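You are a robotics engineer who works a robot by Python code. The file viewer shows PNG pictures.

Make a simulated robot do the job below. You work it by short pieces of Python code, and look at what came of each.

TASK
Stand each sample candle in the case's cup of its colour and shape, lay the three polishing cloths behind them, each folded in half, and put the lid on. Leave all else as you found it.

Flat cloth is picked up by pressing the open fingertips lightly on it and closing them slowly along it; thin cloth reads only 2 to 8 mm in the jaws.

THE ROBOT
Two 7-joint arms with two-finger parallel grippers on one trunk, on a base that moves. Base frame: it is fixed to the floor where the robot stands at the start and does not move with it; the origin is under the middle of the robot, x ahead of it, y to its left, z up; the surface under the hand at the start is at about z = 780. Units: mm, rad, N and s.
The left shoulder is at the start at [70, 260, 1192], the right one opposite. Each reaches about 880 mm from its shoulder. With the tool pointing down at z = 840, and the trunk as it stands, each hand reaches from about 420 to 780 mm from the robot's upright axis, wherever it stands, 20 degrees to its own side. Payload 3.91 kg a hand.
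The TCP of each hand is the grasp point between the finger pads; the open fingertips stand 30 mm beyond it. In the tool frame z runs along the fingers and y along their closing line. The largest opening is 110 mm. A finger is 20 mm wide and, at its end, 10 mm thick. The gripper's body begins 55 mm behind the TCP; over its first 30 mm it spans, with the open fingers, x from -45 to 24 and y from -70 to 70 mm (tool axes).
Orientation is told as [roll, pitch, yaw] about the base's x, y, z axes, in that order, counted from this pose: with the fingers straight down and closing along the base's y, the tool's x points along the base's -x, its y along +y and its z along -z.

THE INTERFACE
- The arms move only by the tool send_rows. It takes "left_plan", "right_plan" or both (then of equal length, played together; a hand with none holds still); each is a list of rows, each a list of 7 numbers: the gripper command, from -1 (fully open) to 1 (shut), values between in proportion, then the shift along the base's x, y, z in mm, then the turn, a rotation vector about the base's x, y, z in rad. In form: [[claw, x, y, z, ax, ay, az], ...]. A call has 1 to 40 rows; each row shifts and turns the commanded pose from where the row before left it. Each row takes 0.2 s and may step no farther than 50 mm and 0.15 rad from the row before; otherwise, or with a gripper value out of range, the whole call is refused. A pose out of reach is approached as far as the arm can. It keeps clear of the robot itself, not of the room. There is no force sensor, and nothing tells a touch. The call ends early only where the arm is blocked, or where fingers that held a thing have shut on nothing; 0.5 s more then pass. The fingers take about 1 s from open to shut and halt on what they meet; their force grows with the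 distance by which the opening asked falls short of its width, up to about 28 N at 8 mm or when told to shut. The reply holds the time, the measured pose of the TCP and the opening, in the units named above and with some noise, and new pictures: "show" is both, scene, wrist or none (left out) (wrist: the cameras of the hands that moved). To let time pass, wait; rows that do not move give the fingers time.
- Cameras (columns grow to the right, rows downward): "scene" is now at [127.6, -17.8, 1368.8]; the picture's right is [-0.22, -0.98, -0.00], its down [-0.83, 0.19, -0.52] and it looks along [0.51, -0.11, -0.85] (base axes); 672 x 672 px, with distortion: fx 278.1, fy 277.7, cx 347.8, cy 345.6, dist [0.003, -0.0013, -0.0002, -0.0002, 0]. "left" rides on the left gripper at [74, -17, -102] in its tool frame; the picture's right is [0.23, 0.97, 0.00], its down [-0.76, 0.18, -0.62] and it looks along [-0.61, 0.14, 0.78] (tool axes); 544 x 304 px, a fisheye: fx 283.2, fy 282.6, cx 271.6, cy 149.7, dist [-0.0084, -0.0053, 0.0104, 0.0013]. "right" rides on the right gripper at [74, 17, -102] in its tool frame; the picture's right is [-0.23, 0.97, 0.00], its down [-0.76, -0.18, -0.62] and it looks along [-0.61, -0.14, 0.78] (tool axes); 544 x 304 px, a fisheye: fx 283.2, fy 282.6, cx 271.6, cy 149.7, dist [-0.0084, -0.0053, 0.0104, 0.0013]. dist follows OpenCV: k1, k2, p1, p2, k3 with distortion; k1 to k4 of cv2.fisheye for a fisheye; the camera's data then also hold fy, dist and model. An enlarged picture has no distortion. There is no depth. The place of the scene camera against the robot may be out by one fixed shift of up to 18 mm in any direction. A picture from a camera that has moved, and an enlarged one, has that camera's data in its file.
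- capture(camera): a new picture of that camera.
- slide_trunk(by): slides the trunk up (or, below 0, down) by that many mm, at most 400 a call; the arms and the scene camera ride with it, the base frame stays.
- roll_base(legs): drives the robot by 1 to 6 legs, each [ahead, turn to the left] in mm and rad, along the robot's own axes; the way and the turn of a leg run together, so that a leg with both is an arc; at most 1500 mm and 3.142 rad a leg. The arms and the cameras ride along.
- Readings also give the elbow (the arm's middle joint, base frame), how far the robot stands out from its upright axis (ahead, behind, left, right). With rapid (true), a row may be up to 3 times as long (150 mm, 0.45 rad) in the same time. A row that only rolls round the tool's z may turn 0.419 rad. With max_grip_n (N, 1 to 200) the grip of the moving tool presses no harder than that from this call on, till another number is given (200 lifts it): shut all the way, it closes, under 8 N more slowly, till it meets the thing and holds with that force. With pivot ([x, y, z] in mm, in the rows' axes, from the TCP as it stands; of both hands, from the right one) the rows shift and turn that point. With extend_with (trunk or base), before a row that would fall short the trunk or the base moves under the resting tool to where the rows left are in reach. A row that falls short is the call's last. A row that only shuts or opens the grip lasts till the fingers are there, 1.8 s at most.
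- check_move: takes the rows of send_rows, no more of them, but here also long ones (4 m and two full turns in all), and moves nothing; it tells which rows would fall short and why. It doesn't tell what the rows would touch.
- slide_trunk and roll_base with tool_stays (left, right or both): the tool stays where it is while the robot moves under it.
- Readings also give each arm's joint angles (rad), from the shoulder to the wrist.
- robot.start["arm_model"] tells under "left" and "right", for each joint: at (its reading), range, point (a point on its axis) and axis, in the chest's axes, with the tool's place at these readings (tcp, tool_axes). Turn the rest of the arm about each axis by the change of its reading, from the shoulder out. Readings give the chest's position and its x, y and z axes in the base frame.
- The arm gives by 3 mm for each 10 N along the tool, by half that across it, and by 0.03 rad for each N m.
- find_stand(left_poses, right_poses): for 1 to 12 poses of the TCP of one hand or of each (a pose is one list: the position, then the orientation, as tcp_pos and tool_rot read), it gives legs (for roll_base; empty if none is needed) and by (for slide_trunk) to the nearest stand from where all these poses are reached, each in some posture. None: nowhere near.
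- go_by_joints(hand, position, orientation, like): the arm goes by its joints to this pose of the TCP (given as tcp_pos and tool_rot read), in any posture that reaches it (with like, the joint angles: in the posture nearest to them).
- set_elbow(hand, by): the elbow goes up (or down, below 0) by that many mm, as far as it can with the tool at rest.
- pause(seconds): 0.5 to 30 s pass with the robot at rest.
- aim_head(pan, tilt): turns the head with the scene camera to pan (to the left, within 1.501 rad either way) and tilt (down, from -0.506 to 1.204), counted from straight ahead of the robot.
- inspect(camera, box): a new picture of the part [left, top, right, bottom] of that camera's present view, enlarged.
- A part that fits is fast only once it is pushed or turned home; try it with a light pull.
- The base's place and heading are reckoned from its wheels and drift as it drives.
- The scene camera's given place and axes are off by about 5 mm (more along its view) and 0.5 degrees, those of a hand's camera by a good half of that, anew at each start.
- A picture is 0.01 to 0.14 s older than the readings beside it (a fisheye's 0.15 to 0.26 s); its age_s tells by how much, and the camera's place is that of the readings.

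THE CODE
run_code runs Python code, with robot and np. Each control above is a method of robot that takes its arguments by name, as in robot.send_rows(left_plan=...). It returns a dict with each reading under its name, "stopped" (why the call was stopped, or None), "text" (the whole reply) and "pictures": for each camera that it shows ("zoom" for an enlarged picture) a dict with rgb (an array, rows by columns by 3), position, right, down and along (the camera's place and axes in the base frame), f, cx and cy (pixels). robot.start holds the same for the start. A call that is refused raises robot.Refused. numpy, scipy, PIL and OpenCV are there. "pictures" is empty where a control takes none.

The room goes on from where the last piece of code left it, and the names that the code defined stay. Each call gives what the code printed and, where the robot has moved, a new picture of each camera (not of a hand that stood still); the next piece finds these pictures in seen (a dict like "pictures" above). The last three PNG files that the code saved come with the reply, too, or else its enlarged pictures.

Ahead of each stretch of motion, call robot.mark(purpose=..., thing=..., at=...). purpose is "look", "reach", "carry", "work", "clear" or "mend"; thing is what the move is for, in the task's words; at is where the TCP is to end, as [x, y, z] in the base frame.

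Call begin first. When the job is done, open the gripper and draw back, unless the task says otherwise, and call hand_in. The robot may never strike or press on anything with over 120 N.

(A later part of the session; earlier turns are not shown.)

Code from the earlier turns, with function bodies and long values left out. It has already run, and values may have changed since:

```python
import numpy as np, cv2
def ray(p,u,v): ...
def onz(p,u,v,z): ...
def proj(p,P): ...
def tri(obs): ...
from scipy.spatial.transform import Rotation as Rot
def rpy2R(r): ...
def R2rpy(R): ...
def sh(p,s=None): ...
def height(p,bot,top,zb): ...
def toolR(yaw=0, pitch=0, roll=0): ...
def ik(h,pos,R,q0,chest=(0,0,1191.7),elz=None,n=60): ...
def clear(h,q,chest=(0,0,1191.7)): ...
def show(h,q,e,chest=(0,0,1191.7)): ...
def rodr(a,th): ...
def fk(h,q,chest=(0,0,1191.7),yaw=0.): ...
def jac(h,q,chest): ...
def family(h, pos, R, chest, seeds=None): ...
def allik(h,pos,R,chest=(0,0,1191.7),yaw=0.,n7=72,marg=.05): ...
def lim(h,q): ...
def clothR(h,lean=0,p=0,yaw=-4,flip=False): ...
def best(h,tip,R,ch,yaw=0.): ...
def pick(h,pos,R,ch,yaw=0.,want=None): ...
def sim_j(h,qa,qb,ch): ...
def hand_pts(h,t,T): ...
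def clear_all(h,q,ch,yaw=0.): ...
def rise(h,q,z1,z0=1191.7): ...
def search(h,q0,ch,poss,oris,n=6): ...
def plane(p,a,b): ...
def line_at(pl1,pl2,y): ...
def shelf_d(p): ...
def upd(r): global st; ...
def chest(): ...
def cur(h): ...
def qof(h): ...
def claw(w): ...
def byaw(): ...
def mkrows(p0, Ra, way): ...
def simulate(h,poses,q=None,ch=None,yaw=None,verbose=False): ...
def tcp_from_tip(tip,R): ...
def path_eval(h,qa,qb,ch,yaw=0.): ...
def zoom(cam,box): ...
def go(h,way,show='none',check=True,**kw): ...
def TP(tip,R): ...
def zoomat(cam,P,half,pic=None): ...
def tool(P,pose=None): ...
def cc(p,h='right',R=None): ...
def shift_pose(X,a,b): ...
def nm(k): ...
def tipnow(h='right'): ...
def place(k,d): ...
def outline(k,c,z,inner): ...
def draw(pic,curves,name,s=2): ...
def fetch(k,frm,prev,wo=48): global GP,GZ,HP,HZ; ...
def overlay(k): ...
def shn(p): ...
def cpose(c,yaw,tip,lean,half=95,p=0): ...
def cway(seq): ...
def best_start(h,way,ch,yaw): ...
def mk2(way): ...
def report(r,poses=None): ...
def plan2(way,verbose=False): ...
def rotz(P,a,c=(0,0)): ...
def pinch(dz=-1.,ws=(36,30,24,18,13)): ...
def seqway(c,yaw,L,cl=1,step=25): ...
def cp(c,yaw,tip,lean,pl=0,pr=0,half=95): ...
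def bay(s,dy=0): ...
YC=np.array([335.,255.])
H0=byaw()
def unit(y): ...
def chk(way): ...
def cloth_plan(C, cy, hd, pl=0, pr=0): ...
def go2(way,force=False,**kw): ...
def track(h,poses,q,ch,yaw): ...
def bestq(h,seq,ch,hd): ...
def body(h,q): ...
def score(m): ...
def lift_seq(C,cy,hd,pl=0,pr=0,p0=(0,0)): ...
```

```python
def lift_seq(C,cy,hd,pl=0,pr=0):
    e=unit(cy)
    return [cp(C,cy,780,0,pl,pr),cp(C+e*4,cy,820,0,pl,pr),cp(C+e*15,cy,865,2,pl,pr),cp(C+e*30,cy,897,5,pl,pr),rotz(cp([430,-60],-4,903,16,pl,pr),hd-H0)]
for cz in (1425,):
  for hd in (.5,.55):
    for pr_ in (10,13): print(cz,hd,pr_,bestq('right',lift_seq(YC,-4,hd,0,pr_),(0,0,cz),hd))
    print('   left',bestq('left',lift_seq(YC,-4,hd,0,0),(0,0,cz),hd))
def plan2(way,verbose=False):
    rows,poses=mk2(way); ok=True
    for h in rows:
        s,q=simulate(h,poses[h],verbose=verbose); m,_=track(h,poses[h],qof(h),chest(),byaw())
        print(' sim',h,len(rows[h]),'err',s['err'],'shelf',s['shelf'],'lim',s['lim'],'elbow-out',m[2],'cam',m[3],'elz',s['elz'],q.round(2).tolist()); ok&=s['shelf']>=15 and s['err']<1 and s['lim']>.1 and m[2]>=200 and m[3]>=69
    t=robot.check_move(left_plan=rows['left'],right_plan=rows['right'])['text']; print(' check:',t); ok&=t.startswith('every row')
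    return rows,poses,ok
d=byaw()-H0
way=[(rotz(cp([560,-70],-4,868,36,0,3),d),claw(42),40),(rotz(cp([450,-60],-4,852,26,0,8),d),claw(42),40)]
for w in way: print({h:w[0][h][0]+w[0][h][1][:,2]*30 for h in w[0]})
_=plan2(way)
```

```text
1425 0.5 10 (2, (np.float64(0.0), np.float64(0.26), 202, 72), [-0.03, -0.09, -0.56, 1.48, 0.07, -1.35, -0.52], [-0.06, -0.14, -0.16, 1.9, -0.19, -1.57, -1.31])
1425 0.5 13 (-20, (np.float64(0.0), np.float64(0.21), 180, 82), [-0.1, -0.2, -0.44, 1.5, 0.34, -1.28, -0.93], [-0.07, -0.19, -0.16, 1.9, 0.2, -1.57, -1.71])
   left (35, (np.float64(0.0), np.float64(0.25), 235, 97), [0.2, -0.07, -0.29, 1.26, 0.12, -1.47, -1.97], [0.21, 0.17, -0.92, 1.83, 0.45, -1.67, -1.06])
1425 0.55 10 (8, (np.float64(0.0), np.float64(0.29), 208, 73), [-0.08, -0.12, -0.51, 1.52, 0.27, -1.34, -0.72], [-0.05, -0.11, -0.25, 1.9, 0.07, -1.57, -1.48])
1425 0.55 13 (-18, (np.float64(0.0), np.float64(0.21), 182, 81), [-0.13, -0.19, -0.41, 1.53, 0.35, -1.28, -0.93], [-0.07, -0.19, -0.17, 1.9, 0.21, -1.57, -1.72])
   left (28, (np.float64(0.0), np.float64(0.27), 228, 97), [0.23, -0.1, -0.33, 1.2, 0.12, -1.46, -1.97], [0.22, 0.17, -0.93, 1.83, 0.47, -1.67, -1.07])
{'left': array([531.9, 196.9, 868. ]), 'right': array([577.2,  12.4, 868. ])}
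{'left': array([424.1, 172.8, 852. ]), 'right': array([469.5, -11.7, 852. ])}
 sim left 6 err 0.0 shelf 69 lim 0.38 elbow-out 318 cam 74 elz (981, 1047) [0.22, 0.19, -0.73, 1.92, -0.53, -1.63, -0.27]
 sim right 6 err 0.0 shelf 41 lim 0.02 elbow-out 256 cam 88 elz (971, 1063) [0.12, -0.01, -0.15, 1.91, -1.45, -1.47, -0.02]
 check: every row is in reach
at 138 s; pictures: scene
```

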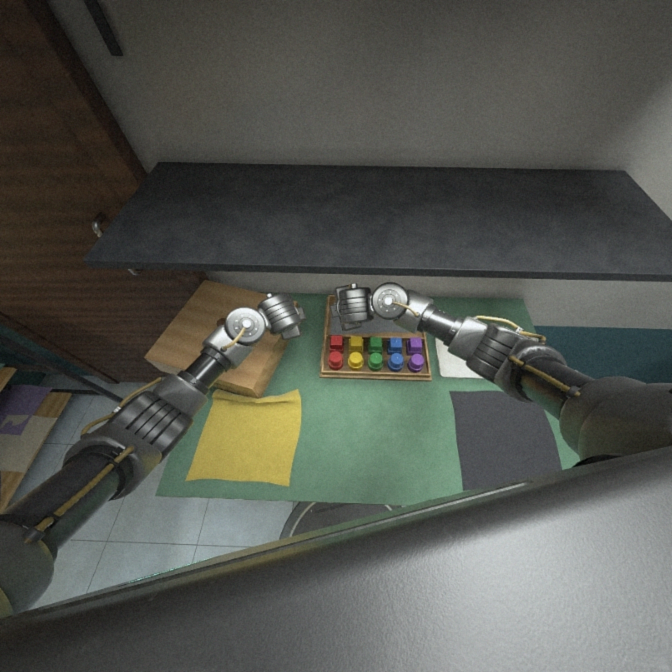

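```python
def lift_seq(C,cy,hd,b,pl=0,pr=0):
    e=unit(cy); sq=rotz(cp([450,-60],-4,903,20,pl,pr),hd-H0); sq={h:(sq[h][0]+np.r_[b,0],sq[h][1]) for h in sq}
    return [cp(C,cy,780,0,pl,pr),cp(C+e*4,cy,820,0,pl,pr),cp(C+e*15,cy,865,2,pl,pr),cp(C+e*30,cy,897,5,pl,pr),sq]
for cz in (1343,1400):
  for back in (60,120):
    for hd in (.45,):
      b=-back*unit(np.degrees((hd+.21)/2))
      for h in ('left','right'): print(cz,back,hd,h,bestq(h,lift_seq(YC,-4,hd,b),(*b,cz),hd))
```

```text
1343 60 0.45 left (-12, (np.float64(0.0), np.float64(0.06), 254, 77), [0.32, -0.07, -0.25, 1.36, 0.13, -1.69, -1.97], [0.3, 0.18, -0.87, 2.01, 0.25, -1.86, -0.9])
1343 60 0.45 right (-859, (np.float64(15.8), np.float64(0.02), 200, 45), [0.22, -0.14, -0.65, 1.46, 0.13, -1.72, -0.52], [0.16, 0.09, -0.55, 2.04, -0.06, -1.83, -0.98])
1343 120 0.45 left (15, (np.float64(0.0), np.float64(0.15), 260, 77), [0.5, -0.11, -0.2, 1.08, 0.1, -1.58, -1.97], [0.31, 0.19, -0.9, 2.01, 0.29, -1.86, -0.92])
1343 120 0.45 right (-33, (np.float64(0.0), np.float64(0.03), 205, 57), [0.36, -0.21, -0.62, 1.23, 0.53, -1.65, -0.93], [0.29, 0.23, -0.85, 2.04, 0.43, -1.84, -1.15])
1400 60 0.45 left (39, (np.float64(0.0), np.float64(0.23), 243, 98), [0.33, -0.11, -0.23, 1.14, 0.34, -1.49, -2.17], [0.33, 0.22, -1.08, 1.86, 0.71, -1.7, -1.15])
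1400 60 0.45 right (-18, (np.float64(0.0), np.float64(0.12), 183, 62), [0.21, -0.21, -0.66, 1.22, 0.57, -1.51, -0.93], [0.21, 0.21, -0.84, 1.9, 0.51, -1.65, -1.24])
1400 120 0.45 left (48, (np.float64(0.0), np.float64(0.27), 248, 94), [0.54, -0.12, -0.17, 0.82, 0.09, -1.36, -1.97], [0.28, 0.2, -0.98, 1.87, 0.48, -1.68, -1.03])
1400 120 0.45 right (-5, (np.float64(0.0), np.float64(0.18), 195, 70), [0.35, -0.23, -0.51, 1.04, 0.23, -1.45, -0.72], [0.14, 0.16, -0.66, 1.91, 0.09, -1.65, -1.01])
at 138 s; pictures: none, as the robot has not moved
```

```python
def lift_seq(C,cy,hd,pl=0,pr=0,sqx=425,sqy=-60,F=((820,.08,1),(855,.3,3),(885,.62,8),(900,1,15))):
    a=hd-H0; c1=rodr([0,0,1.],a)[:2,:2]@np.array([sqx,sqy]); y1=-4+np.degrees(a)
    return [cp(C,cy,780,0,pl,pr)]+[cp(C+(c1-C)*f,cy+(y1-cy)*f,z,l,pl,pr) for z,f,l in F]
for cz in (1400,1425):
  for hd in (.5,.6):
    for pr_ in (0,5,8): print(cz,hd,pr_,bestq('right',lift_seq(YC,-4,hd,0,pr_),(0,0,cz),hd))
    print('   left',bestq('left',lift_seq(YC,-4,hd),(0,0,cz),hd))
```

```text
1400 0.5 0 (12, (np.float64(0.0), np.float64(0.15), 212, 74), [0.11, -0.12, -0.82, 1.41, 0.76, -1.57, -0.93], [0.22, 0.22, -0.89, 1.92, 0.64, -1.75, -1.33])
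1400 0.5 5 (20, (np.float64(0.0), np.float64(0.24), 220, 75), [0.03, -0.07, -0.66, 1.53, 0.18, -1.51, -0.52], [0.01, -0.0, -0.39, 1.96, -0.04, -1.69, -1.18])
1400 0.5 8 (17, (np.float64(0.0), np.float64(0.28), 217, 79), [-0.01, -0.07, -0.61, 1.56, 0.13, -1.46, -0.52], [-0.03, -0.09, -0.25, 1.96, -0.12, -1.67, -1.27])
   left (36, (np.float64(0.0), np.float64(0.22), 237, 89), [0.19, -0.06, -0.3, 1.36, 0.13, -1.56, -1.97], [0.23, 0.17, -0.91, 1.89, 0.4, -1.76, -1.02])
1400 0.6 0 (9, (np.float64(0.0), np.float64(0.14), 236, 71), [0.08, -0.06, -0.79, 1.49, 0.82, -1.59, -0.93], [0.22, 0.22, -0.91, 1.92, 0.67, -1.75, -1.34])
1400 0.6 5 (33, (np.float64(0.0), np.float64(0.23), 235, 79), [-0.02, -0.05, -0.65, 1.59, 0.47, -1.51, -0.72], [0.04, 0.07, -0.53, 1.95, 0.26, -1.69, -1.33])
1400 0.6 8 (30, (np.float64(0.0), np.float64(0.27), 230, 84), [-0.06, -0.06, -0.58, 1.62, 0.39, -1.46, -0.72], [-0.01, -0.03, -0.38, 1.96, 0.17, -1.67, -1.42])
   left (24, (np.float64(0.0), np.float64(0.23), 224, 90), [0.26, -0.11, -0.38, 1.25, 0.12, -1.53, -1.97], [0.24, 0.18, -0.93, 1.89, 0.44, -1.76, -1.04])
1425 0.5 0 (13, (np.float64(0.0), np.float64(0.26), 213, 74), [0.08, -0.09, -0.71, 1.37, 0.23, -1.5, -0.52], [0.08, 0.12, -0.58, 1.87, 0.01, -1.65, -1.01])
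1425 0.5 5 (21, (np.float64(0.0), np.float64(0.32), 223, 75), [0.04, -0.06, -0.63, 1.44, -0.06, -1.43, -0.31], [-0.01, -0.04, -0.27, 1.89, -0.38, -1.61, -0.97])
1425 0.5 8 (16, (np.float64(0.0), np.float64(0.31), 216, 84), [-0.01, -0.09, -0.59, 1.47, 0.11, -1.38, -0.52], [-0.05, -0.09, -0.22, 1.9, -0.21, -1.59, -1.21])
   left (35, (np.float64(0.0), np.float64(0.31), 235, 90), [0.21, -0.05, -0.27, 1.26, -0.11, -1.47, -1.76], [0.16, 0.14, -0.81, 1.83, 0.2, -1.67, -0.93])
1425 0.6 0 (26, (np.float64(0.0), np.float64(0.25), 226, 78), [0.04, -0.07, -0.68, 1.44, 0.51, -1.5, -0.72], [0.11, 0.15, -0.7, 1.87, 0.3, -1.65, -1.18])
1425 0.6 5 (32, (np.float64(0.0), np.float64(0.32), 232, 80), [-0.03, -0.05, -0.58, 1.51, 0.19, -1.43, -0.52], [-0.01, 0.0, -0.37, 1.89, -0.1, -1.61, -1.15])
1425 0.6 8 (20, (np.float64(0.0), np.float64(0.34), 220, 90), [-0.07, -0.09, -0.52, 1.53, 0.33, -1.37, -0.72], [-0.04, -0.05, -0.31, 1.9, 0.06, -1.59, -1.37])
   left (26, (np.float64(0.0), np.float64(0.31), 226, 91), [0.28, -0.09, -0.37, 1.15, -0.11, -1.44, -1.76], [0.17, 0.14, -0.82, 1.83, 0.23, -1.67, -0.94])
at 138 s; pictures: none, as the robot has not moved
```

```python
def finger_low(h,q,ch,yaw,w=42):
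    P,A,t,T=fk(h,q,ch,yaw); pts=[t+T@[x,s*(w/2+10),30] for x in (-10,10) for s in (-1,1)]; return min(pts,key=lambda p:p[2])
def jpath(h,qb,n=9):
    qa=qof(h)
    for s in np.linspace(0,1,n):
        q=qa+(qb-qa)*s; print(f'   {s:.2f} low {finger_low(h,q,chest(),byaw())} shelf {clear_all(h,q,chest(),byaw())[0]:.0f} body {np.round(body(h,q))}')
RET=rotz(cp([445,-60],-4,872,24,0,4),byaw()-H0); QRET={}
for h in ('left','right'):
    Q=[q for q in allik(h,*RET[h],chest(),byaw(),n7=80) if q[1]<1.5 and q[5]<-1.1]
    QRET[h]=min(Q,key=lambda q:abs(q[4]-.3)); print(h,QRET[h].round(2).tolist()); jpath(h,QRET[h])
```

```text
left [0.32, 0.27, -1.04, 1.98, 0.32, -1.72, -0.8]
   0.00 low [606.4 160.7 848.2] shelf 56 body [340. 108.]
   0.12 low [590.1 165.4 849.2] shelf 67 body [339. 103.]
   0.25 low [570.2 169.3 850.3] shelf 69 body [338.  99.]
   0.38 low [547.  172.3 851.5] shelf 73 body [338.  94.]
   0.50 low [520.7 174.4 852.6] shelf 80 body [338.  91.]
   0.62 low [496.7 156.4 853.6] shelf 90 body [339.  87.]
   0.75 low [464.9 156.8 854.9] shelf 103 body [341.  85.]
   0.88 low [430.6 156.3 856.7] shelf 119 body [343.  83.]
   1.00 low [389.4 174.3 859.4] shelf 136 body [347.  81.]
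right [0.12, 0.2, -0.71, 2.03, 0.3, -1.62, -1.18]
   0.00 low [641.9  -1.  855.8] shelf 37 body [415. 114.]
   0.12 low [617.   27.2 855.9] shelf 49 body [401. 109.]
   0.25 low [596.   31.4 856.8] shelf 58 body [387. 105.]
   0.38 low [573.6  31.3 857.8] shelf 66 body [373. 102.]
   0.50 low [549.6  27.4 858.6] shelf 67 body [360. 100.]
   0.62 low [523.8  20.5 859.1] shelf 70 body [347. 100.]
   0.75 low [501.4  -7.9 859.1] shelf 74 body [335. 101.]
   0.88 low [471.6 -18.4 858.9] shelf 80 body [325. 103.]
   1.00 low [439.9 -29.5 858.8] shelf 88 body [316. 106.]
at 138 s; pictures: none, as the robot has not moved
```

```python
def chkd(r):
    upd(r); report(r)
    if r['stopped']: raise RuntimeError('stopped')
    return r
def joints(h,P,q):
    r=chkd(robot.go_by_joints(hand=h,position=P[0].tolist(),orientation=R2rpy(P[1]).tolist(),like=np.array(q).tolist()))
    if np.abs(qof(h)-q).max()>.35: raise RuntimeError('other posture')
robot.mark(purpose='reach',thing='yellow polishing cloth',at=[328,160,809])
for h in ('left','right'): joints(h,RET[h],QRET[h])
chkd(robot.slide_trunk(by=72))
```

```text
left tip=[419.2 170.7 871.9]  w=42.1 el=[126.0, 366.0, 993.0] q=[0.31, 0.26, -1.01, 1.98, 0.28, -1.71, -0.79] shelf=136
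 right tip=[662.5  15.1 874.2]  w=42.1 el=[388.0, -284.0, 1075.0] q=[0.7, 0.33, -0.96, 1.46, -0.56, -1.11, -0.1] shelf=37
 stopped None chest [   0.5   -0.3 1342.9] yaw 0.209 t 140.1
 left tip=[419.4 170.7 871.9]  w=42.1 el=[126.0, 365.0, 993.0] q=[0.31, 0.26, -1.01, 1.98, 0.28, -1.71, -0.79] shelf=136
 right tip=[464.6 -13.6 871.8]  w=42.1 el=[199.0, -279.0, 973.0] q=[0.12, 0.2, -0.69, 2.03, 0.26, -1.62, -1.15] shelf=89
 stopped None chest [   0.4   -0.1 1343.1] yaw 0.209 t 141.9
 left tip=[419.7 170.9 942.9]  w=42.1 el=[128.0, 367.0, 1066.0] q=[0.32, 0.26, -1.03, 1.97, 0.31, -1.71, -0.8] shelf=82
 right tip=[465.  -13.4 943.1]  w=42.1 el=[198.0, -278.0, 1045.0] q=[0.11, 0.19, -0.68, 2.02, 0.23, -1.62, -1.13] shelf=54
 stopped None chest [   0.5   -0.  1415. ] yaw 0.209 t 143.4
at 143 s; pictures: scene, right, left
```

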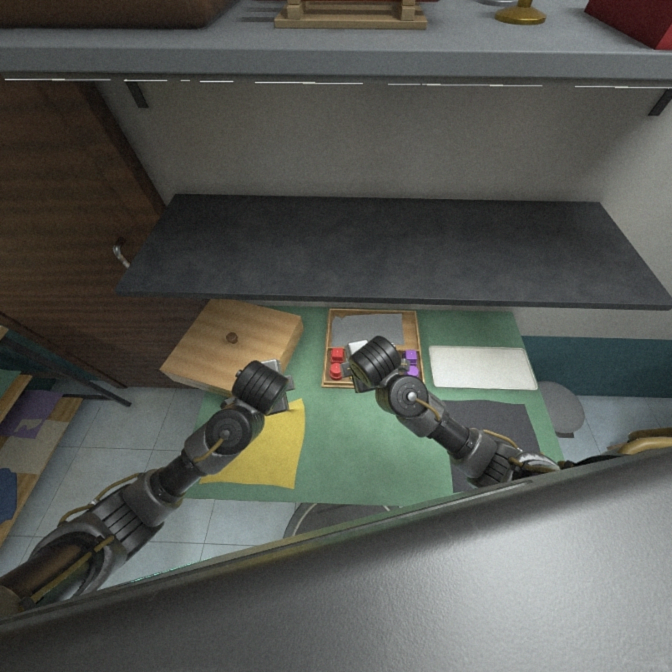

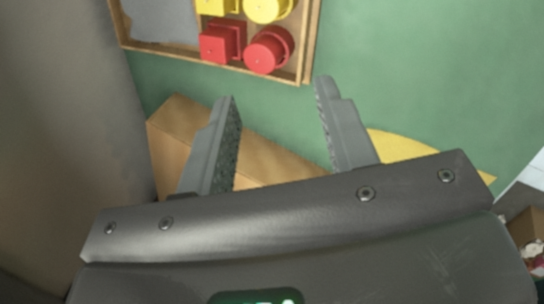

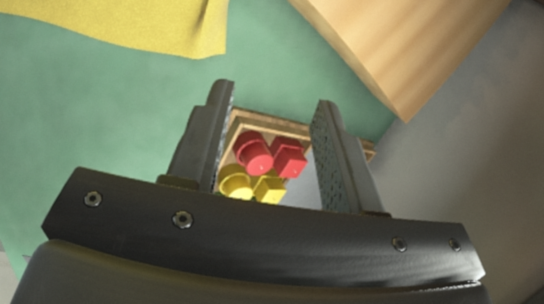

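```python
def sweep(hd):
    return {h:np.round(np.min([clear_all(h,qof(h),chest(),a) for a in np.linspace(byaw(),hd,15)],0)) for h in ('left','right')}
s=sweep(.6); print(s)
if min(v.min() for v in s.values())>20:
    chkd(robot.roll_base(legs=[[0,.6-byaw()]]))
    Zi=zoom('scene',[250,330,450,530])
```

```text
{'left': array([82., 61.]), 'right': array([53., 62.])}
 left tip=[323.9 317.3 944.4]  w=42.1 el=[-21.0, 388.0, 1066.0] q=[0.32, 0.26, -1.02, 1.98, 0.31, -1.71, -0.81] shelf=154
 right tip=[435.6 162.6 943.5]  w=42.1 el=[289.0, -183.0, 1045.0] q=[0.11, 0.19, -0.68, 2.03, 0.23, -1.62, -1.13] shelf=69
 stopped None chest [   0.8   -0.8 1415. ] yaw 0.598 t 145.1
at 145 s; pictures: scene, right, left, 238_zoom.png
```

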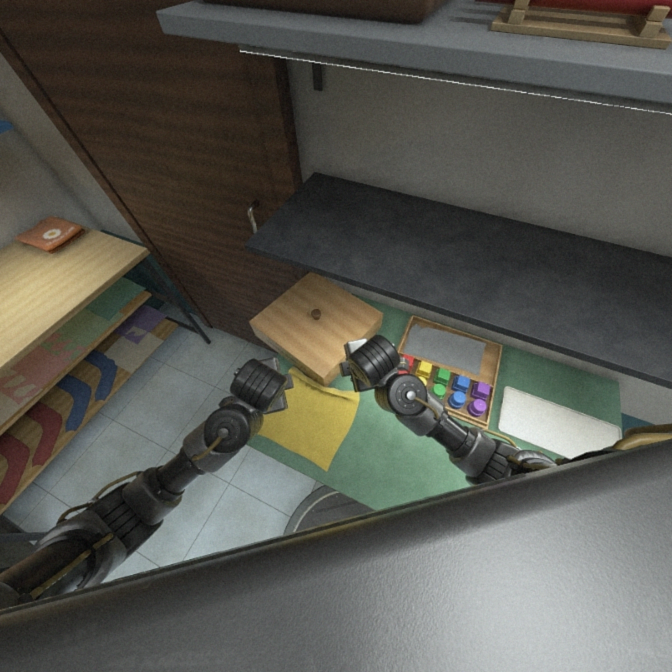

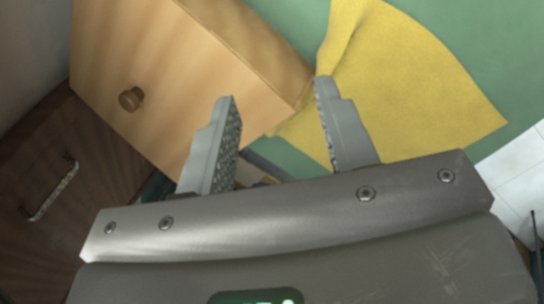

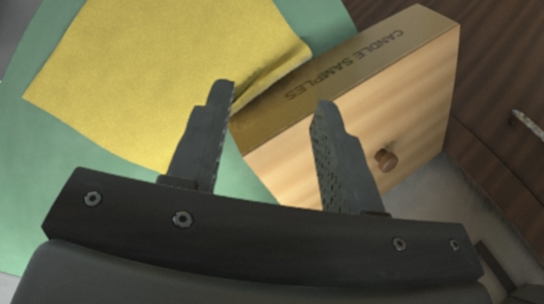

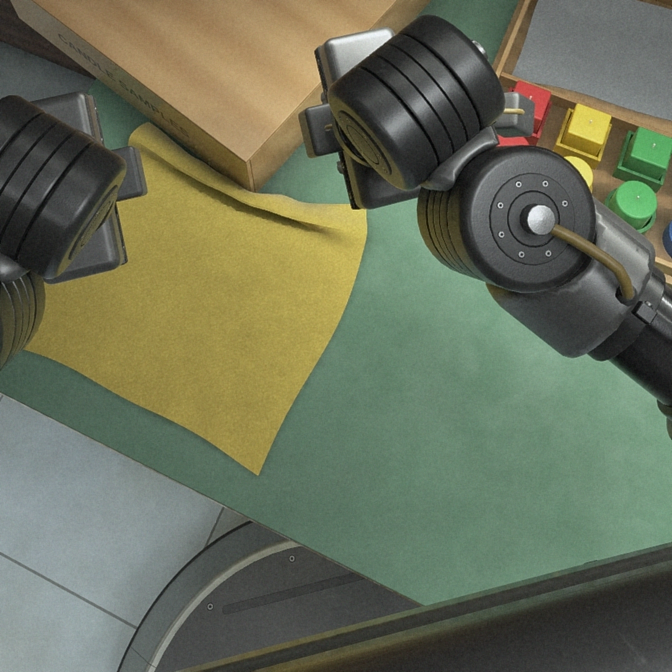

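```python
print(onz(shn(Zi),259,475,781),onz(cc(seen['right']),508,124,781),onz(cc(seen['left'],'left'),22,97,781))
W0=claw(42)
way=[(cp(YC+[8,-8],9,885,10,0,4),W0,30),(cp(YC,-3,822,1,0,4),W0,30)]
_,_,ok=plan2(way)
if ok:
    r=go2(way)
    La=cc(zoom('left',[10,0,250,160]),'left'); Ra2=cc(zoom('right',[330,0,544,160]))
```

```text
[203.6 143.2 781. ] [203.  139.3 781. ] [201.6 142.4 781. ]
 sim left 7 err 0.0 shelf 156 lim 0.31 elbow-out 226 cam 98 elz (1043, 1056) [0.23, -0.1, -0.37, 1.37, 0.06, -1.61, -1.9]
 sim right 7 err 0.0 shelf 88 lim 0.26 elbow-out 242 cam 69 elz (1037, 1048) [0.03, 0.01, -0.74, 1.67, 0.45, -1.62, -0.63]
 check: every row is in reach
 sim left 7 err 0.0 shelf 156 lim 0.31 elbow-out 226 cam 98 elz (1043, 1056) [0.23, -0.1, -0.37, 1.37, 0.06, -1.61, -1.9]
 sim right 7 err 0.0 shelf 88 lim 0.26 elbow-out 242 cam 69 elz (1037, 1048) [0.03, 0.01, -0.74, 1.67, 0.45, -1.62, -0.63]
 check: every row is in reach
 left tip=[339.5 350.1 822.4] err=[-0.4  0.3  0.4] rot=[-0.2 -0.  -0.1] w=42.1 el=[33.0, 280.0, 1056.0] q=[0.23, -0.1, -0.36, 1.38, 0.02, -1.61, -1.87] shelf=159
 right tip=[329.7 159.8 821.7] err=[-0.2 -0.3 -0.3] rot=[-0.1  0.2 -0.1] w=42.1 el=[220.0, -142.0, 1037.0] q=[0.02, 0.0, -0.72, 1.67, 0.42, -1.62, -0.61] shelf=159
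 stopped None chest [   0.2   -0.1 1415. ] yaw 0.597 t 147.1
at 147 s; pictures: scene, right, left, 243_zoom.png, 244_zoom.png
```

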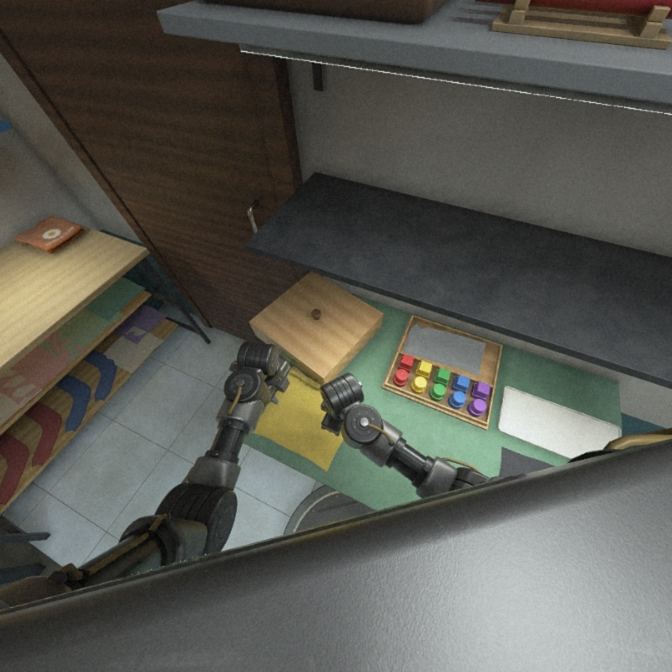

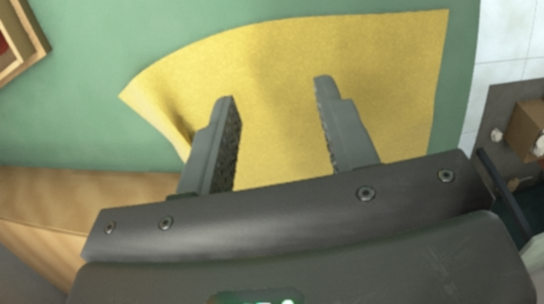

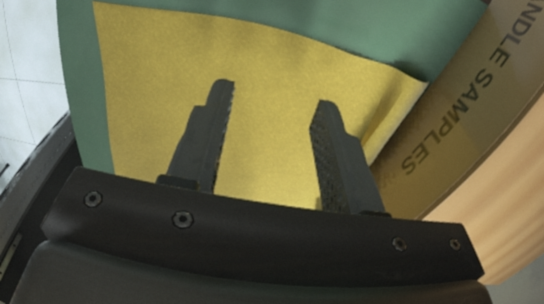

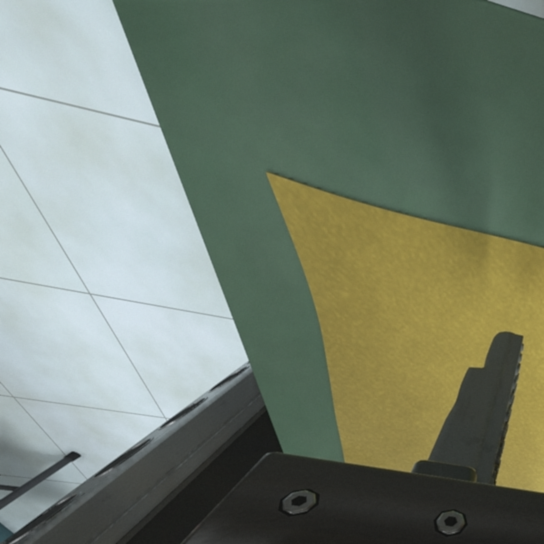

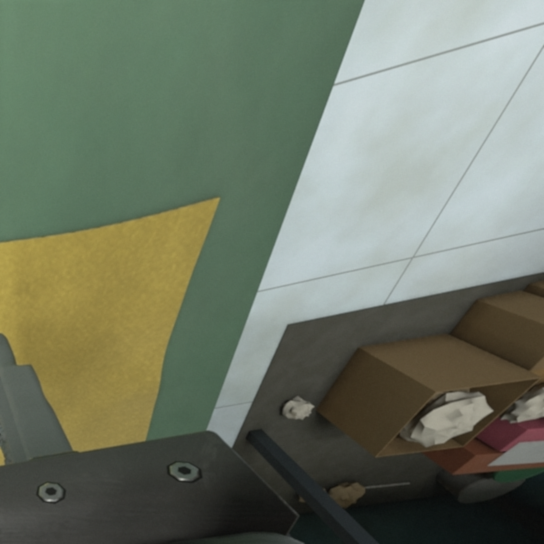

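```python
a,b=onz(La,266,171,781),onz(Ra2,220,197,781); print(a,b,np.linalg.norm(a-b))
yy=np.degrees(np.arctan2(-(a-b)[0],(a-b)[1])); YP=(a+b)[:2]/2+unit(yy)*119.5; print(yy,YP)
if abs(yy+4)<2 and np.linalg.norm(YP-YC)<12:
    robot.mark(purpose='reach',thing='yellow polishing cloth',at=cp(YP,yy,779,0,0,3)['right'][0].round().tolist())
    r=go2([(cp(YP,yy,792,0,0,3),W0,20),(cp(YP,yy,779,0,0,3),W0,-2)])
    if all(tipnow(h)[2]>780.3 for h in ('left','right')):
        r=pinch(); La=zoom('left',[150,10,400,220]); Ra2=zoom('right',[150,10,400,220])
```

```text
[214.2 393.8 781. ] [203.4 139.3 781. ] 254.7009713501436
-2.4222111320281936 [328.2 261.5]
 sim left 4 err 0.0 shelf 169 lim 0.31 elbow-out 227 cam 143 elz (1056, 1057) [0.24, -0.09, -0.35, 1.22, 0.02, -1.48, -1.87]
 sim right 4 err 0.0 shelf 169 lim 0.34 elbow-out 217 cam 85 elz (1038, 1039) [0.01, -0.06, -0.65, 1.5, 0.38, -1.49, -0.66]
 check: every row is in reach
 left tip=[332.2 357.  781.6] err=[-0.1  0.5  2.6] rot=[ 0.3 -0.1  0.1] w=42.1 el=[35.0, 285.0, 1058.0] q=[0.24, -0.09, -0.35, 1.23, 0.01, -1.49, -1.86] shelf=189
 right tip=[323.9 166.4 781.3] err=[-0.3 -0.2  2.3] rot=[ 0.1 -0.1 -0.1] w=42.1 el=[205.0, -125.0, 1039.0] q=[0.01, -0.06, -0.66, 1.5, 0.37, -1.49, -0.64] shelf=189
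 stopped None chest [  -0.9   -0.9 1415.3] yaw 0.597 t 148.3
 left tip=[332.8 356.6 781.6]  w=5.1 el=[35.0, 285.0, 1057.0] q=[0.25, -0.09, -0.36, 1.23, 0.02, -1.48, -1.85] shelf=188
 right tip=[323.7 167.6 781.2]  w=9.0 el=[204.0, -124.0, 1039.0] q=[0.01, -0.06, -0.65, 1.5, 0.37, -1.5, -0.65] shelf=188
 stopped None chest [  -1.1   -1.1 1415.1] yaw 0.597 t 154.8
at 155 s; pictures: scene, right, left, 249_zoom.png, 250_zoom.png
```

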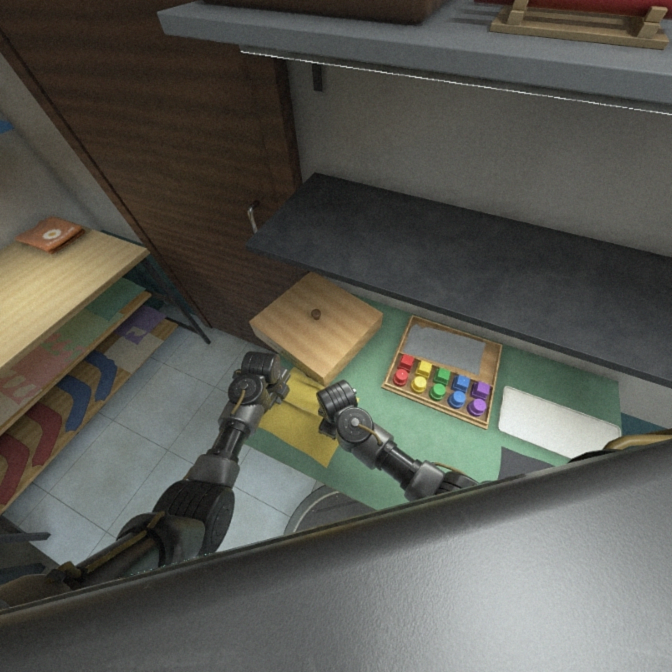

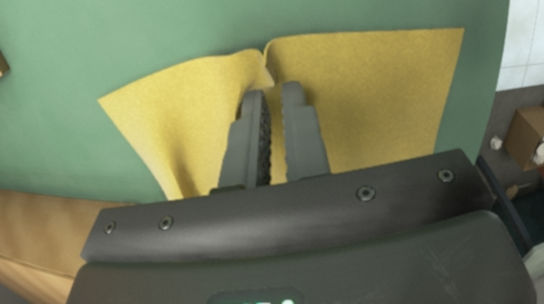

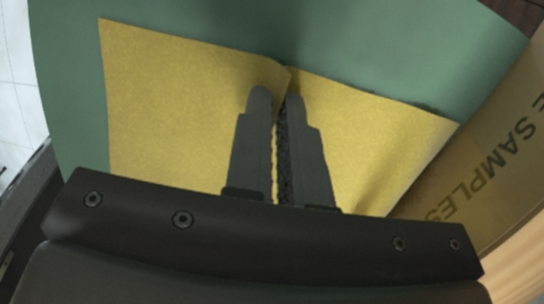

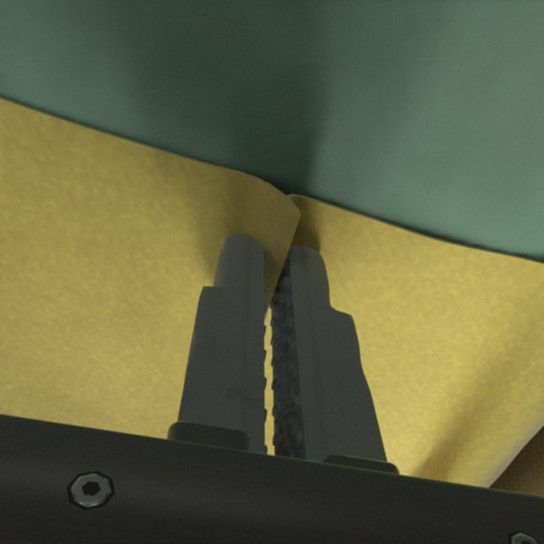

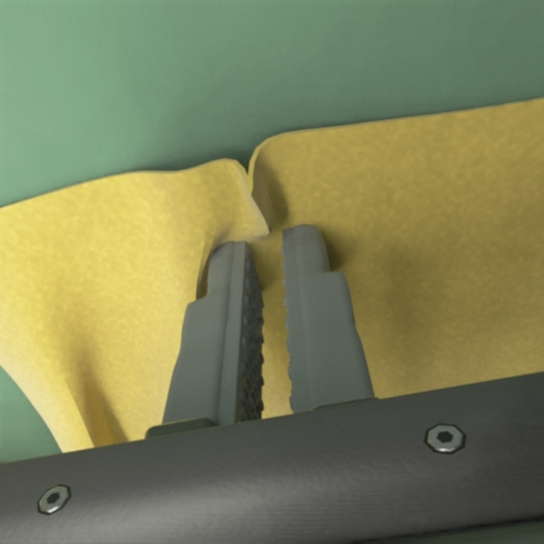

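```python
Ra2=zoom('right',[225,35,315,125]); Zi=zoom('scene',[255,355,365,465]); Ra3=zoom('right',[230,100,320,190])
```

```text
at 155 s; pictures: 252_zoom.png, 253_zoom.png, 254_zoom.png
```

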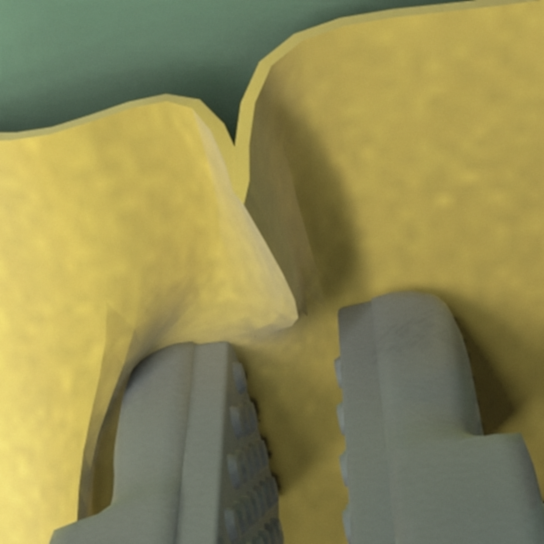

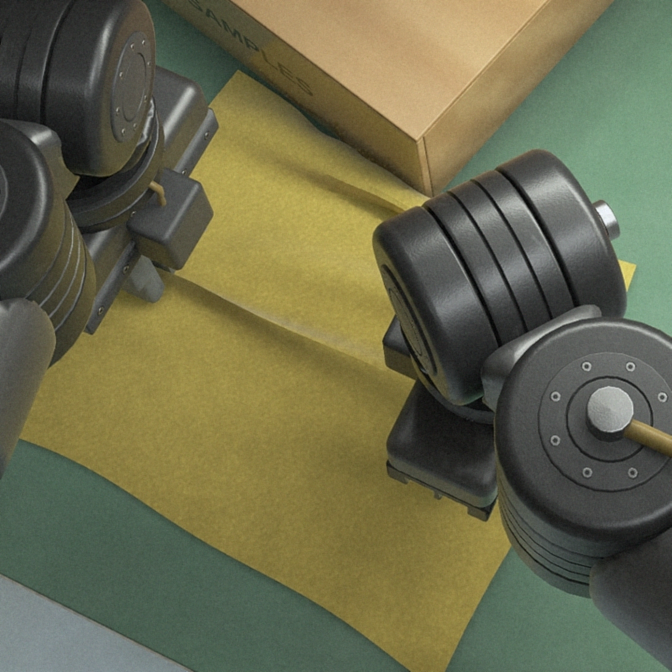

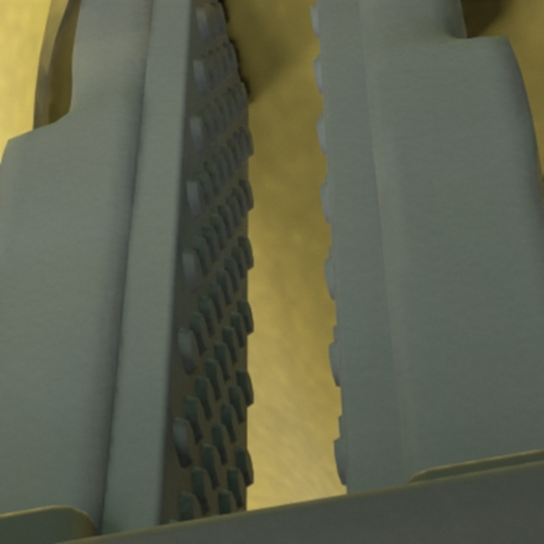

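```python
robot.mark(purpose='mend',thing='yellow polishing cloth',at=cur('right')[0].round().tolist())
r=chkd(robot.send_rows(right_plan=[[claw(24),0,0,1,0,0,0],[claw(42),0,0,0,0,0,0]]))
Ra2=zoom('right',[150,10,400,220]); Zi=zoom('scene',[255,355,365,465])
```

```text
left tip=[332.7 356.6 781.6]  w=5.1 el=[35.0, 285.0, 1057.0] q=[0.25, -0.09, -0.36, 1.23, 0.01, -1.48, -1.85] shelf=188
 right tip=[322.5 167.1 781.4]  w=41.3 el=[204.0, -125.0, 1039.0] q=[0.01, -0.06, -0.66, 1.5, 0.37, -1.5, -0.64] shelf=189
 stopped None chest [  -1.5   -0.9 1415. ] yaw 0.597 t 155.5
at 156 s; pictures: scene, right, 256_zoom.png, 257_zoom.png
```

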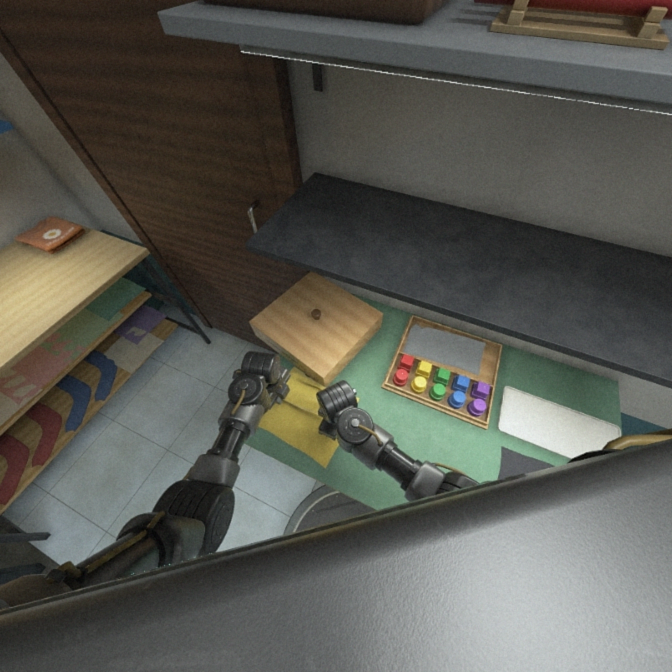

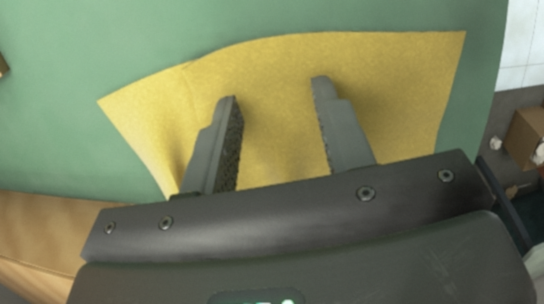

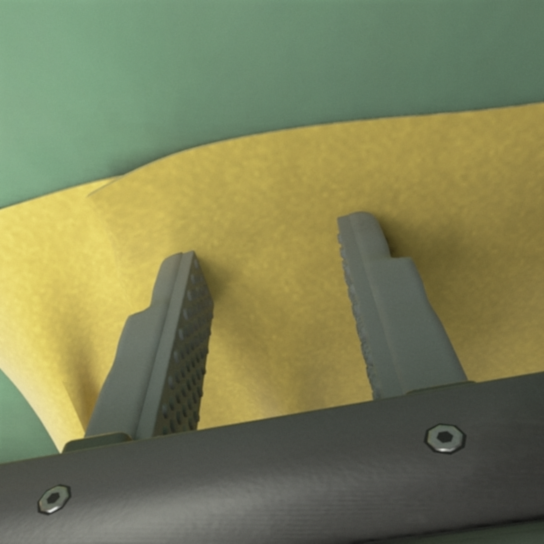

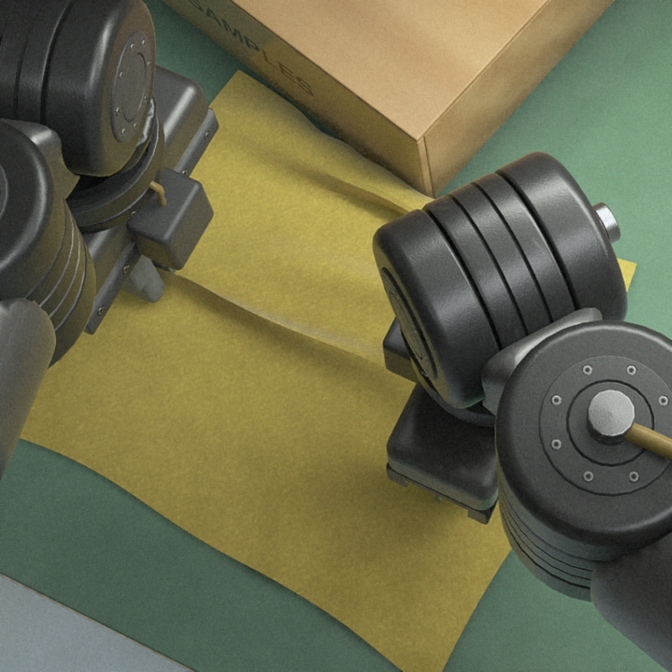

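```python
ra=cc(Ra2); PR=cc(seen['right'])
print('crest',onz(ra,87,195,788),'cross',onz(ra,125,175,784),'near',onz(PR,466,31,781),'far',onz(PR,97,101,781))
Ra3=cc(zoom('right',[150,30,250,130]))
```

```text
crest [361.4 130.6 788. ] cross [351.5 129.8 784. ] near [208.5 145.6 781. ] far [426.2 132.  781. ]
at 156 s; pictures: 259_zoom.png
```

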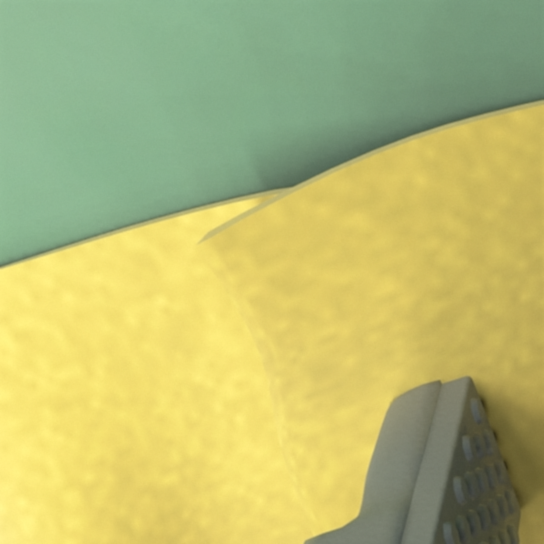

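```python
p,R=cur('right'); Rn=clothR('right',0,0,yy); rv=Rot.from_matrix(Rn@R.T).as_rotvec(); e=unit(yy)
t=tipnow(); d=np.array([352.,165.5])-t[:2]
rows=[[claw(42),0,0,13,0,0,0],[claw(34),d[0],d[1]+1.5,2,*rv],[claw(34),0,0,-8,0,0,0],[claw(34),0,0,-7,0,0,0],[claw(34),0,0,0,0,0,0]]
rows+=[[claw(w),2.5*e[0],2.5*e[1],0,0,0,0] for w in (44,54,63,70)]+[[claw(70),0,0,0,0,0,0],[claw(70),0,0,14,0,0,0]]
P=[]; pp=p-[0,0,2.4]; RR=R
for w in rows: pp=pp+w[1:4]; RR=Rot.from_rotvec(w[4:]).as_matrix()@RR; P.append((pp,RR))
m,_=track('right',P,qof('right'),chest(),byaw()); print(m,robot.check_move(right_plan=rows)['text'])
if m[0]<1 and m[1]>.15 and m[2]>200 and m[3]>72:
    r=chkd(robot.send_rows(right_plan=rows)); Ra2=cc(zoom('right',[100,0,500,220])); Zi=zoom('scene',[255,355,375,475])
```

```text
(np.float64(0.0), np.float64(0.33), 216, 85) every row is in reach
 left tip=[332.8 356.6 781.6]  w=5.1 el=[35.0, 285.0, 1057.0] q=[0.24, -0.09, -0.36, 1.23, 0.02, -1.49, -1.85] shelf=189
 right tip=[363.5 165.  794. ]  w=70.6 el=[230.0, -111.0, 1042.0] q=[0.09, -0.06, -0.61, 1.48, 0.34, -1.58, -0.66] shelf=152
 stopped None chest [  -0.7   -0.7 1415.1] yaw 0.597 t 158.7
at 159 s; pictures: scene, right, 262_zoom.png, 263_zoom.png
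```

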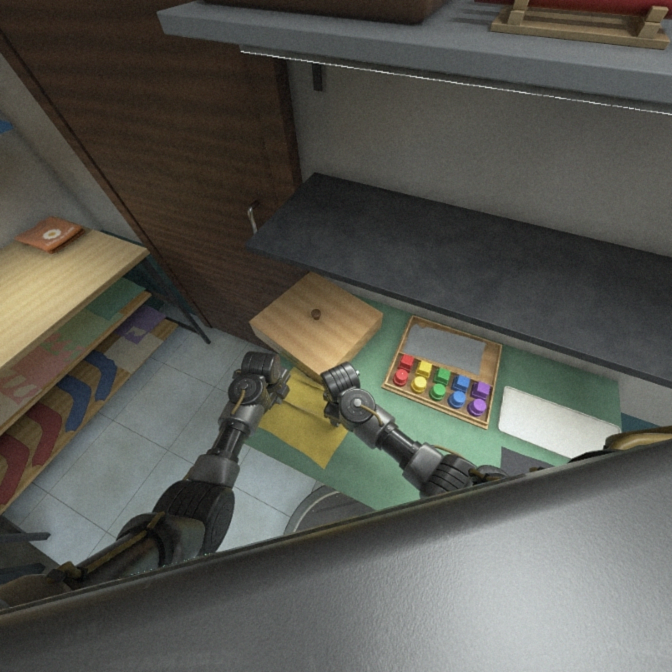

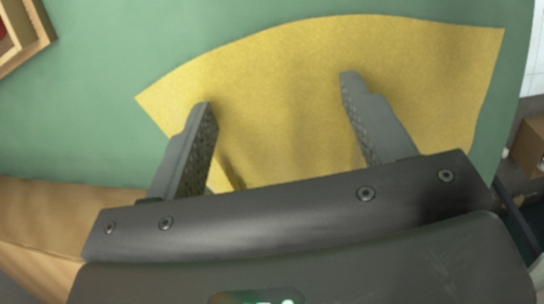

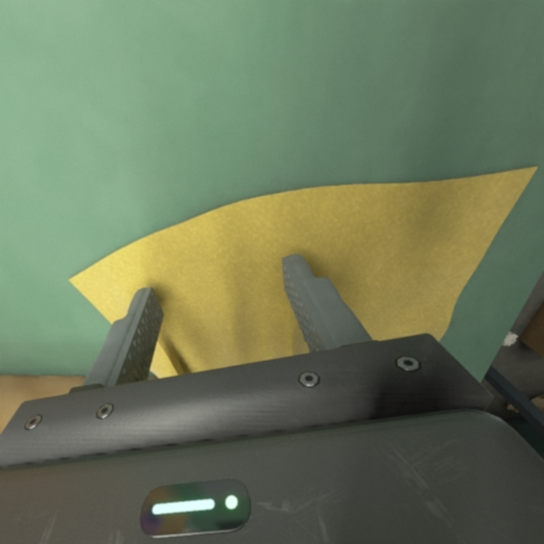

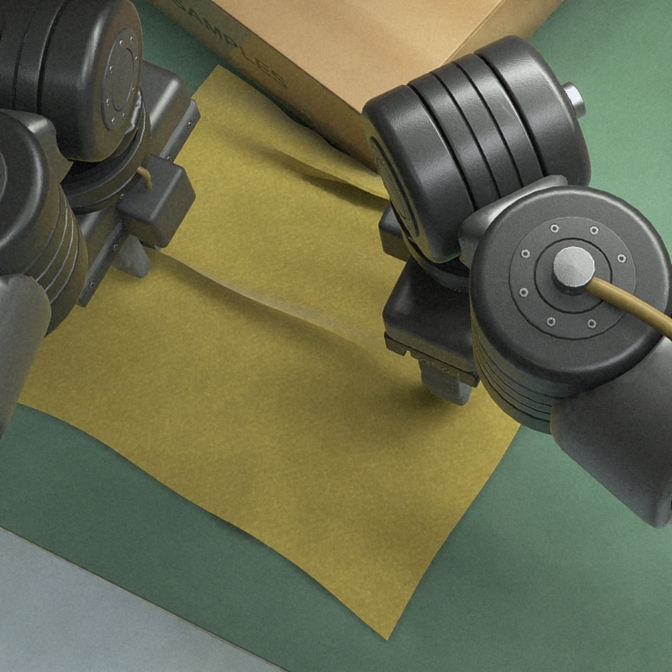

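```python
n_,f_=onz(Ra2,538,166,781),onz(Ra2,68,280,781); print(n_,f_,np.linalg.norm(n_-f_))
u=(f_-n_)[:2]/np.linalg.norm((f_-n_)[:2]); v=np.array([-u[1],u[0]])
tg=n_[:2]+u*117.5; tg=np.array([tg[0]+.04*(166.5-tg[1]),166.5]); print(tg)
t=tipnow(); d=tg-t[:2]; dz=779-t[2]
rows=[[claw(34),d[0]*.6,d[1]*.6,2,0,0,0],[claw(34),d[0]*.4,d[1]*.4,0,0,0,0],[claw(34),0,0,dz/2-1,0,0,0],[claw(34),0,0,dz/2-1,0,0,0],[claw(34),0,0,0,0,0,0]]
P=[]; pp,RR=cur('right')
for w in rows: pp=pp+w[1:4]; P.append((pp,RR))
m,_=track('right',P,qof('right'),chest(),byaw()); print(m,robot.check_move(right_plan=rows)['text'])
if m[0]<1 and m[1]>.15 and m[2]>200 and m[3]>72:
    r=chkd(robot.send_rows(right_plan=rows))
    r=chkd(robot.send_rows(right_plan=[[claw(w),0,0,-.5 if w==29 else 0,0,0,0] for w in (29,24,19,14)]+[[1,0,0,0,0,0,0]]))
    Ra2=zoom('right',[190,10,360,180]); Zi=zoom('scene',[255,355,375,475])
```

```text
[205.7 149.2 781. ] [451.6 142.1 781. ] 246.03704276059509
[323.9 166.5]
(np.float64(0.0), np.float64(0.35), 219, 82) every row is in reach
 left tip=[332.7 356.5 781.6]  w=5.1 el=[35.0, 285.0, 1058.0] q=[0.25, -0.09, -0.36, 1.23, 0.02, -1.48, -1.85] shelf=189
 right tip=[324.1 167.2 780.9]  w=34.3 el=[217.0, -118.0, 1040.0] q=[0.05, -0.06, -0.7, 1.47, 0.37, -1.54, -0.6] shelf=188
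 stopped None chest [  -1.2   -1.1 1415.2] yaw 0.597 t 159.9
 left tip=[332.7 356.6 781.6]  w=5.1 el=[35.0, 285.0, 1057.0] q=[0.24, -0.09, -0.36, 1.23, 0.01, -1.48, -1.85] shelf=189
 right tip=[323.2 168.  780.8]  w=7.4 el=[216.0, -117.0, 1040.0] q=[0.05, -0.06, -0.7, 1.47, 0.37, -1.54, -0.6] shelf=189
 stopped None chest [  -1.3   -0.8 1415.1] yaw 0.597 t 161.4
at 162 s; pictures: scene, right, 268_zoom.png, 269_zoom.png
```

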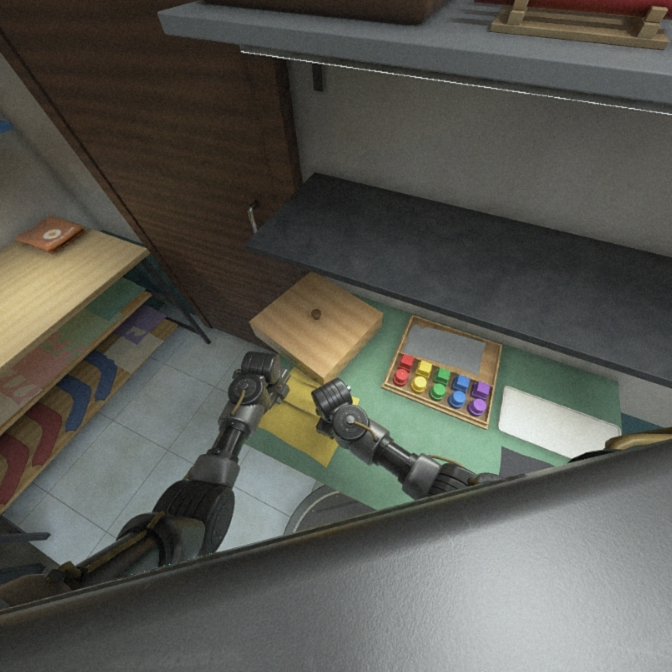

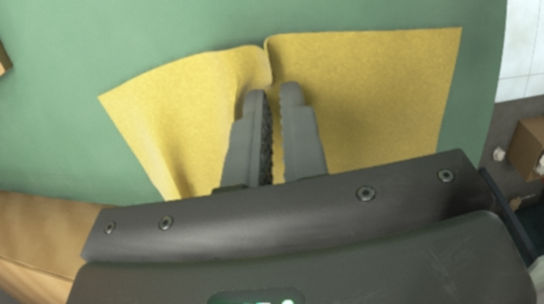

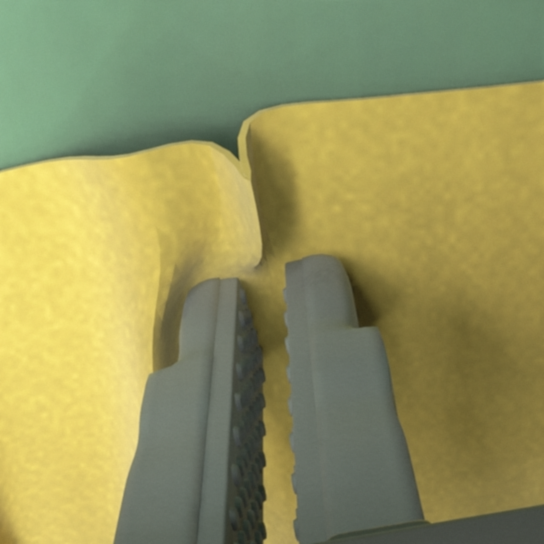

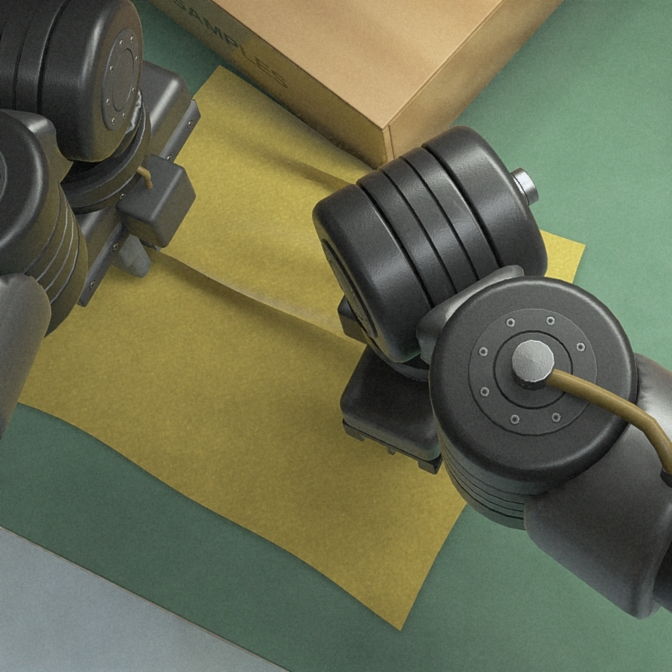

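```python
C0=(tipnow('left')+tipnow('right'))[:2]/2; dd=(tipnow('left')-tipnow('right'))[:2]; y0=np.degrees(np.arctan2(-dd[0],dd[1])); HALF=np.linalg.norm(dd)/2; print(C0,y0,HALF)
def cp(c,yaw,tip,lean,pl=0,pr=0,half=None):
    half=half or HALF; a=cpose(c,yaw,tip,lean,half,pl); b=cpose(c,yaw,tip,lean,half,pr); return {'left':a['left'],'right':b['right']}
LS=lift_seq(C0,y0,byaw(),0,0,F=((823,.06,1),(858,.3,3),(888,.62,8),(903,1,15)))
robot.mark(purpose='work',thing='yellow polishing cloth',at=LS[-1]['right'][0].round().tolist())
r=go2([(LS[1],1,20)])
La=zoom('left',[150,0,400,200]); Ra2=zoom('right',[150,0,400,200]); Zi=zoom('scene',[255,355,375,475])
```

```text
[327.9 262.3] -2.873696852691641 94.42252075950164
 sim left 3 err 0.0 shelf 165 lim 0.32 elbow-out 228 cam 140 elz (1054, 1056) [0.22, -0.09, -0.35, 1.4, 0.02, -1.62, -1.84]
 sim right 3 err 0.0 shelf 159 lim 0.33 elbow-out 225 cam 75 elz (1040, 1040) [0.08, -0.0, -0.77, 1.61, 0.38, -1.68, -0.57]
 check: every row is in reach
 left tip=[330.4 354.2 819.1] err=[-0.5 -0.1 -3.9] rot=[-0.5  0.3 -0. ] w=2.3 el=[26.0, 279.0, 1054.0] q=[0.22, -0.09, -0.34, 1.39, 0.01, -1.61, -1.84] shelf=167
 right tip=[330.5 164.7 819.8] err=[ 1.1 -1.  -3.2] rot=[-0.2 -0.3 -0.1] w=6.2 el=[237.0, -129.0, 1040.0] q=[0.08, 0.0, -0.78, 1.61, 0.38, -1.67, -0.56] shelf=161
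 stopped None chest [   0.4    0.  1415. ] yaw 0.597 t 162.6
at 163 s; pictures: scene, right, left, 273_zoom.png, 274_zoom.png, 275_zoom.png
```

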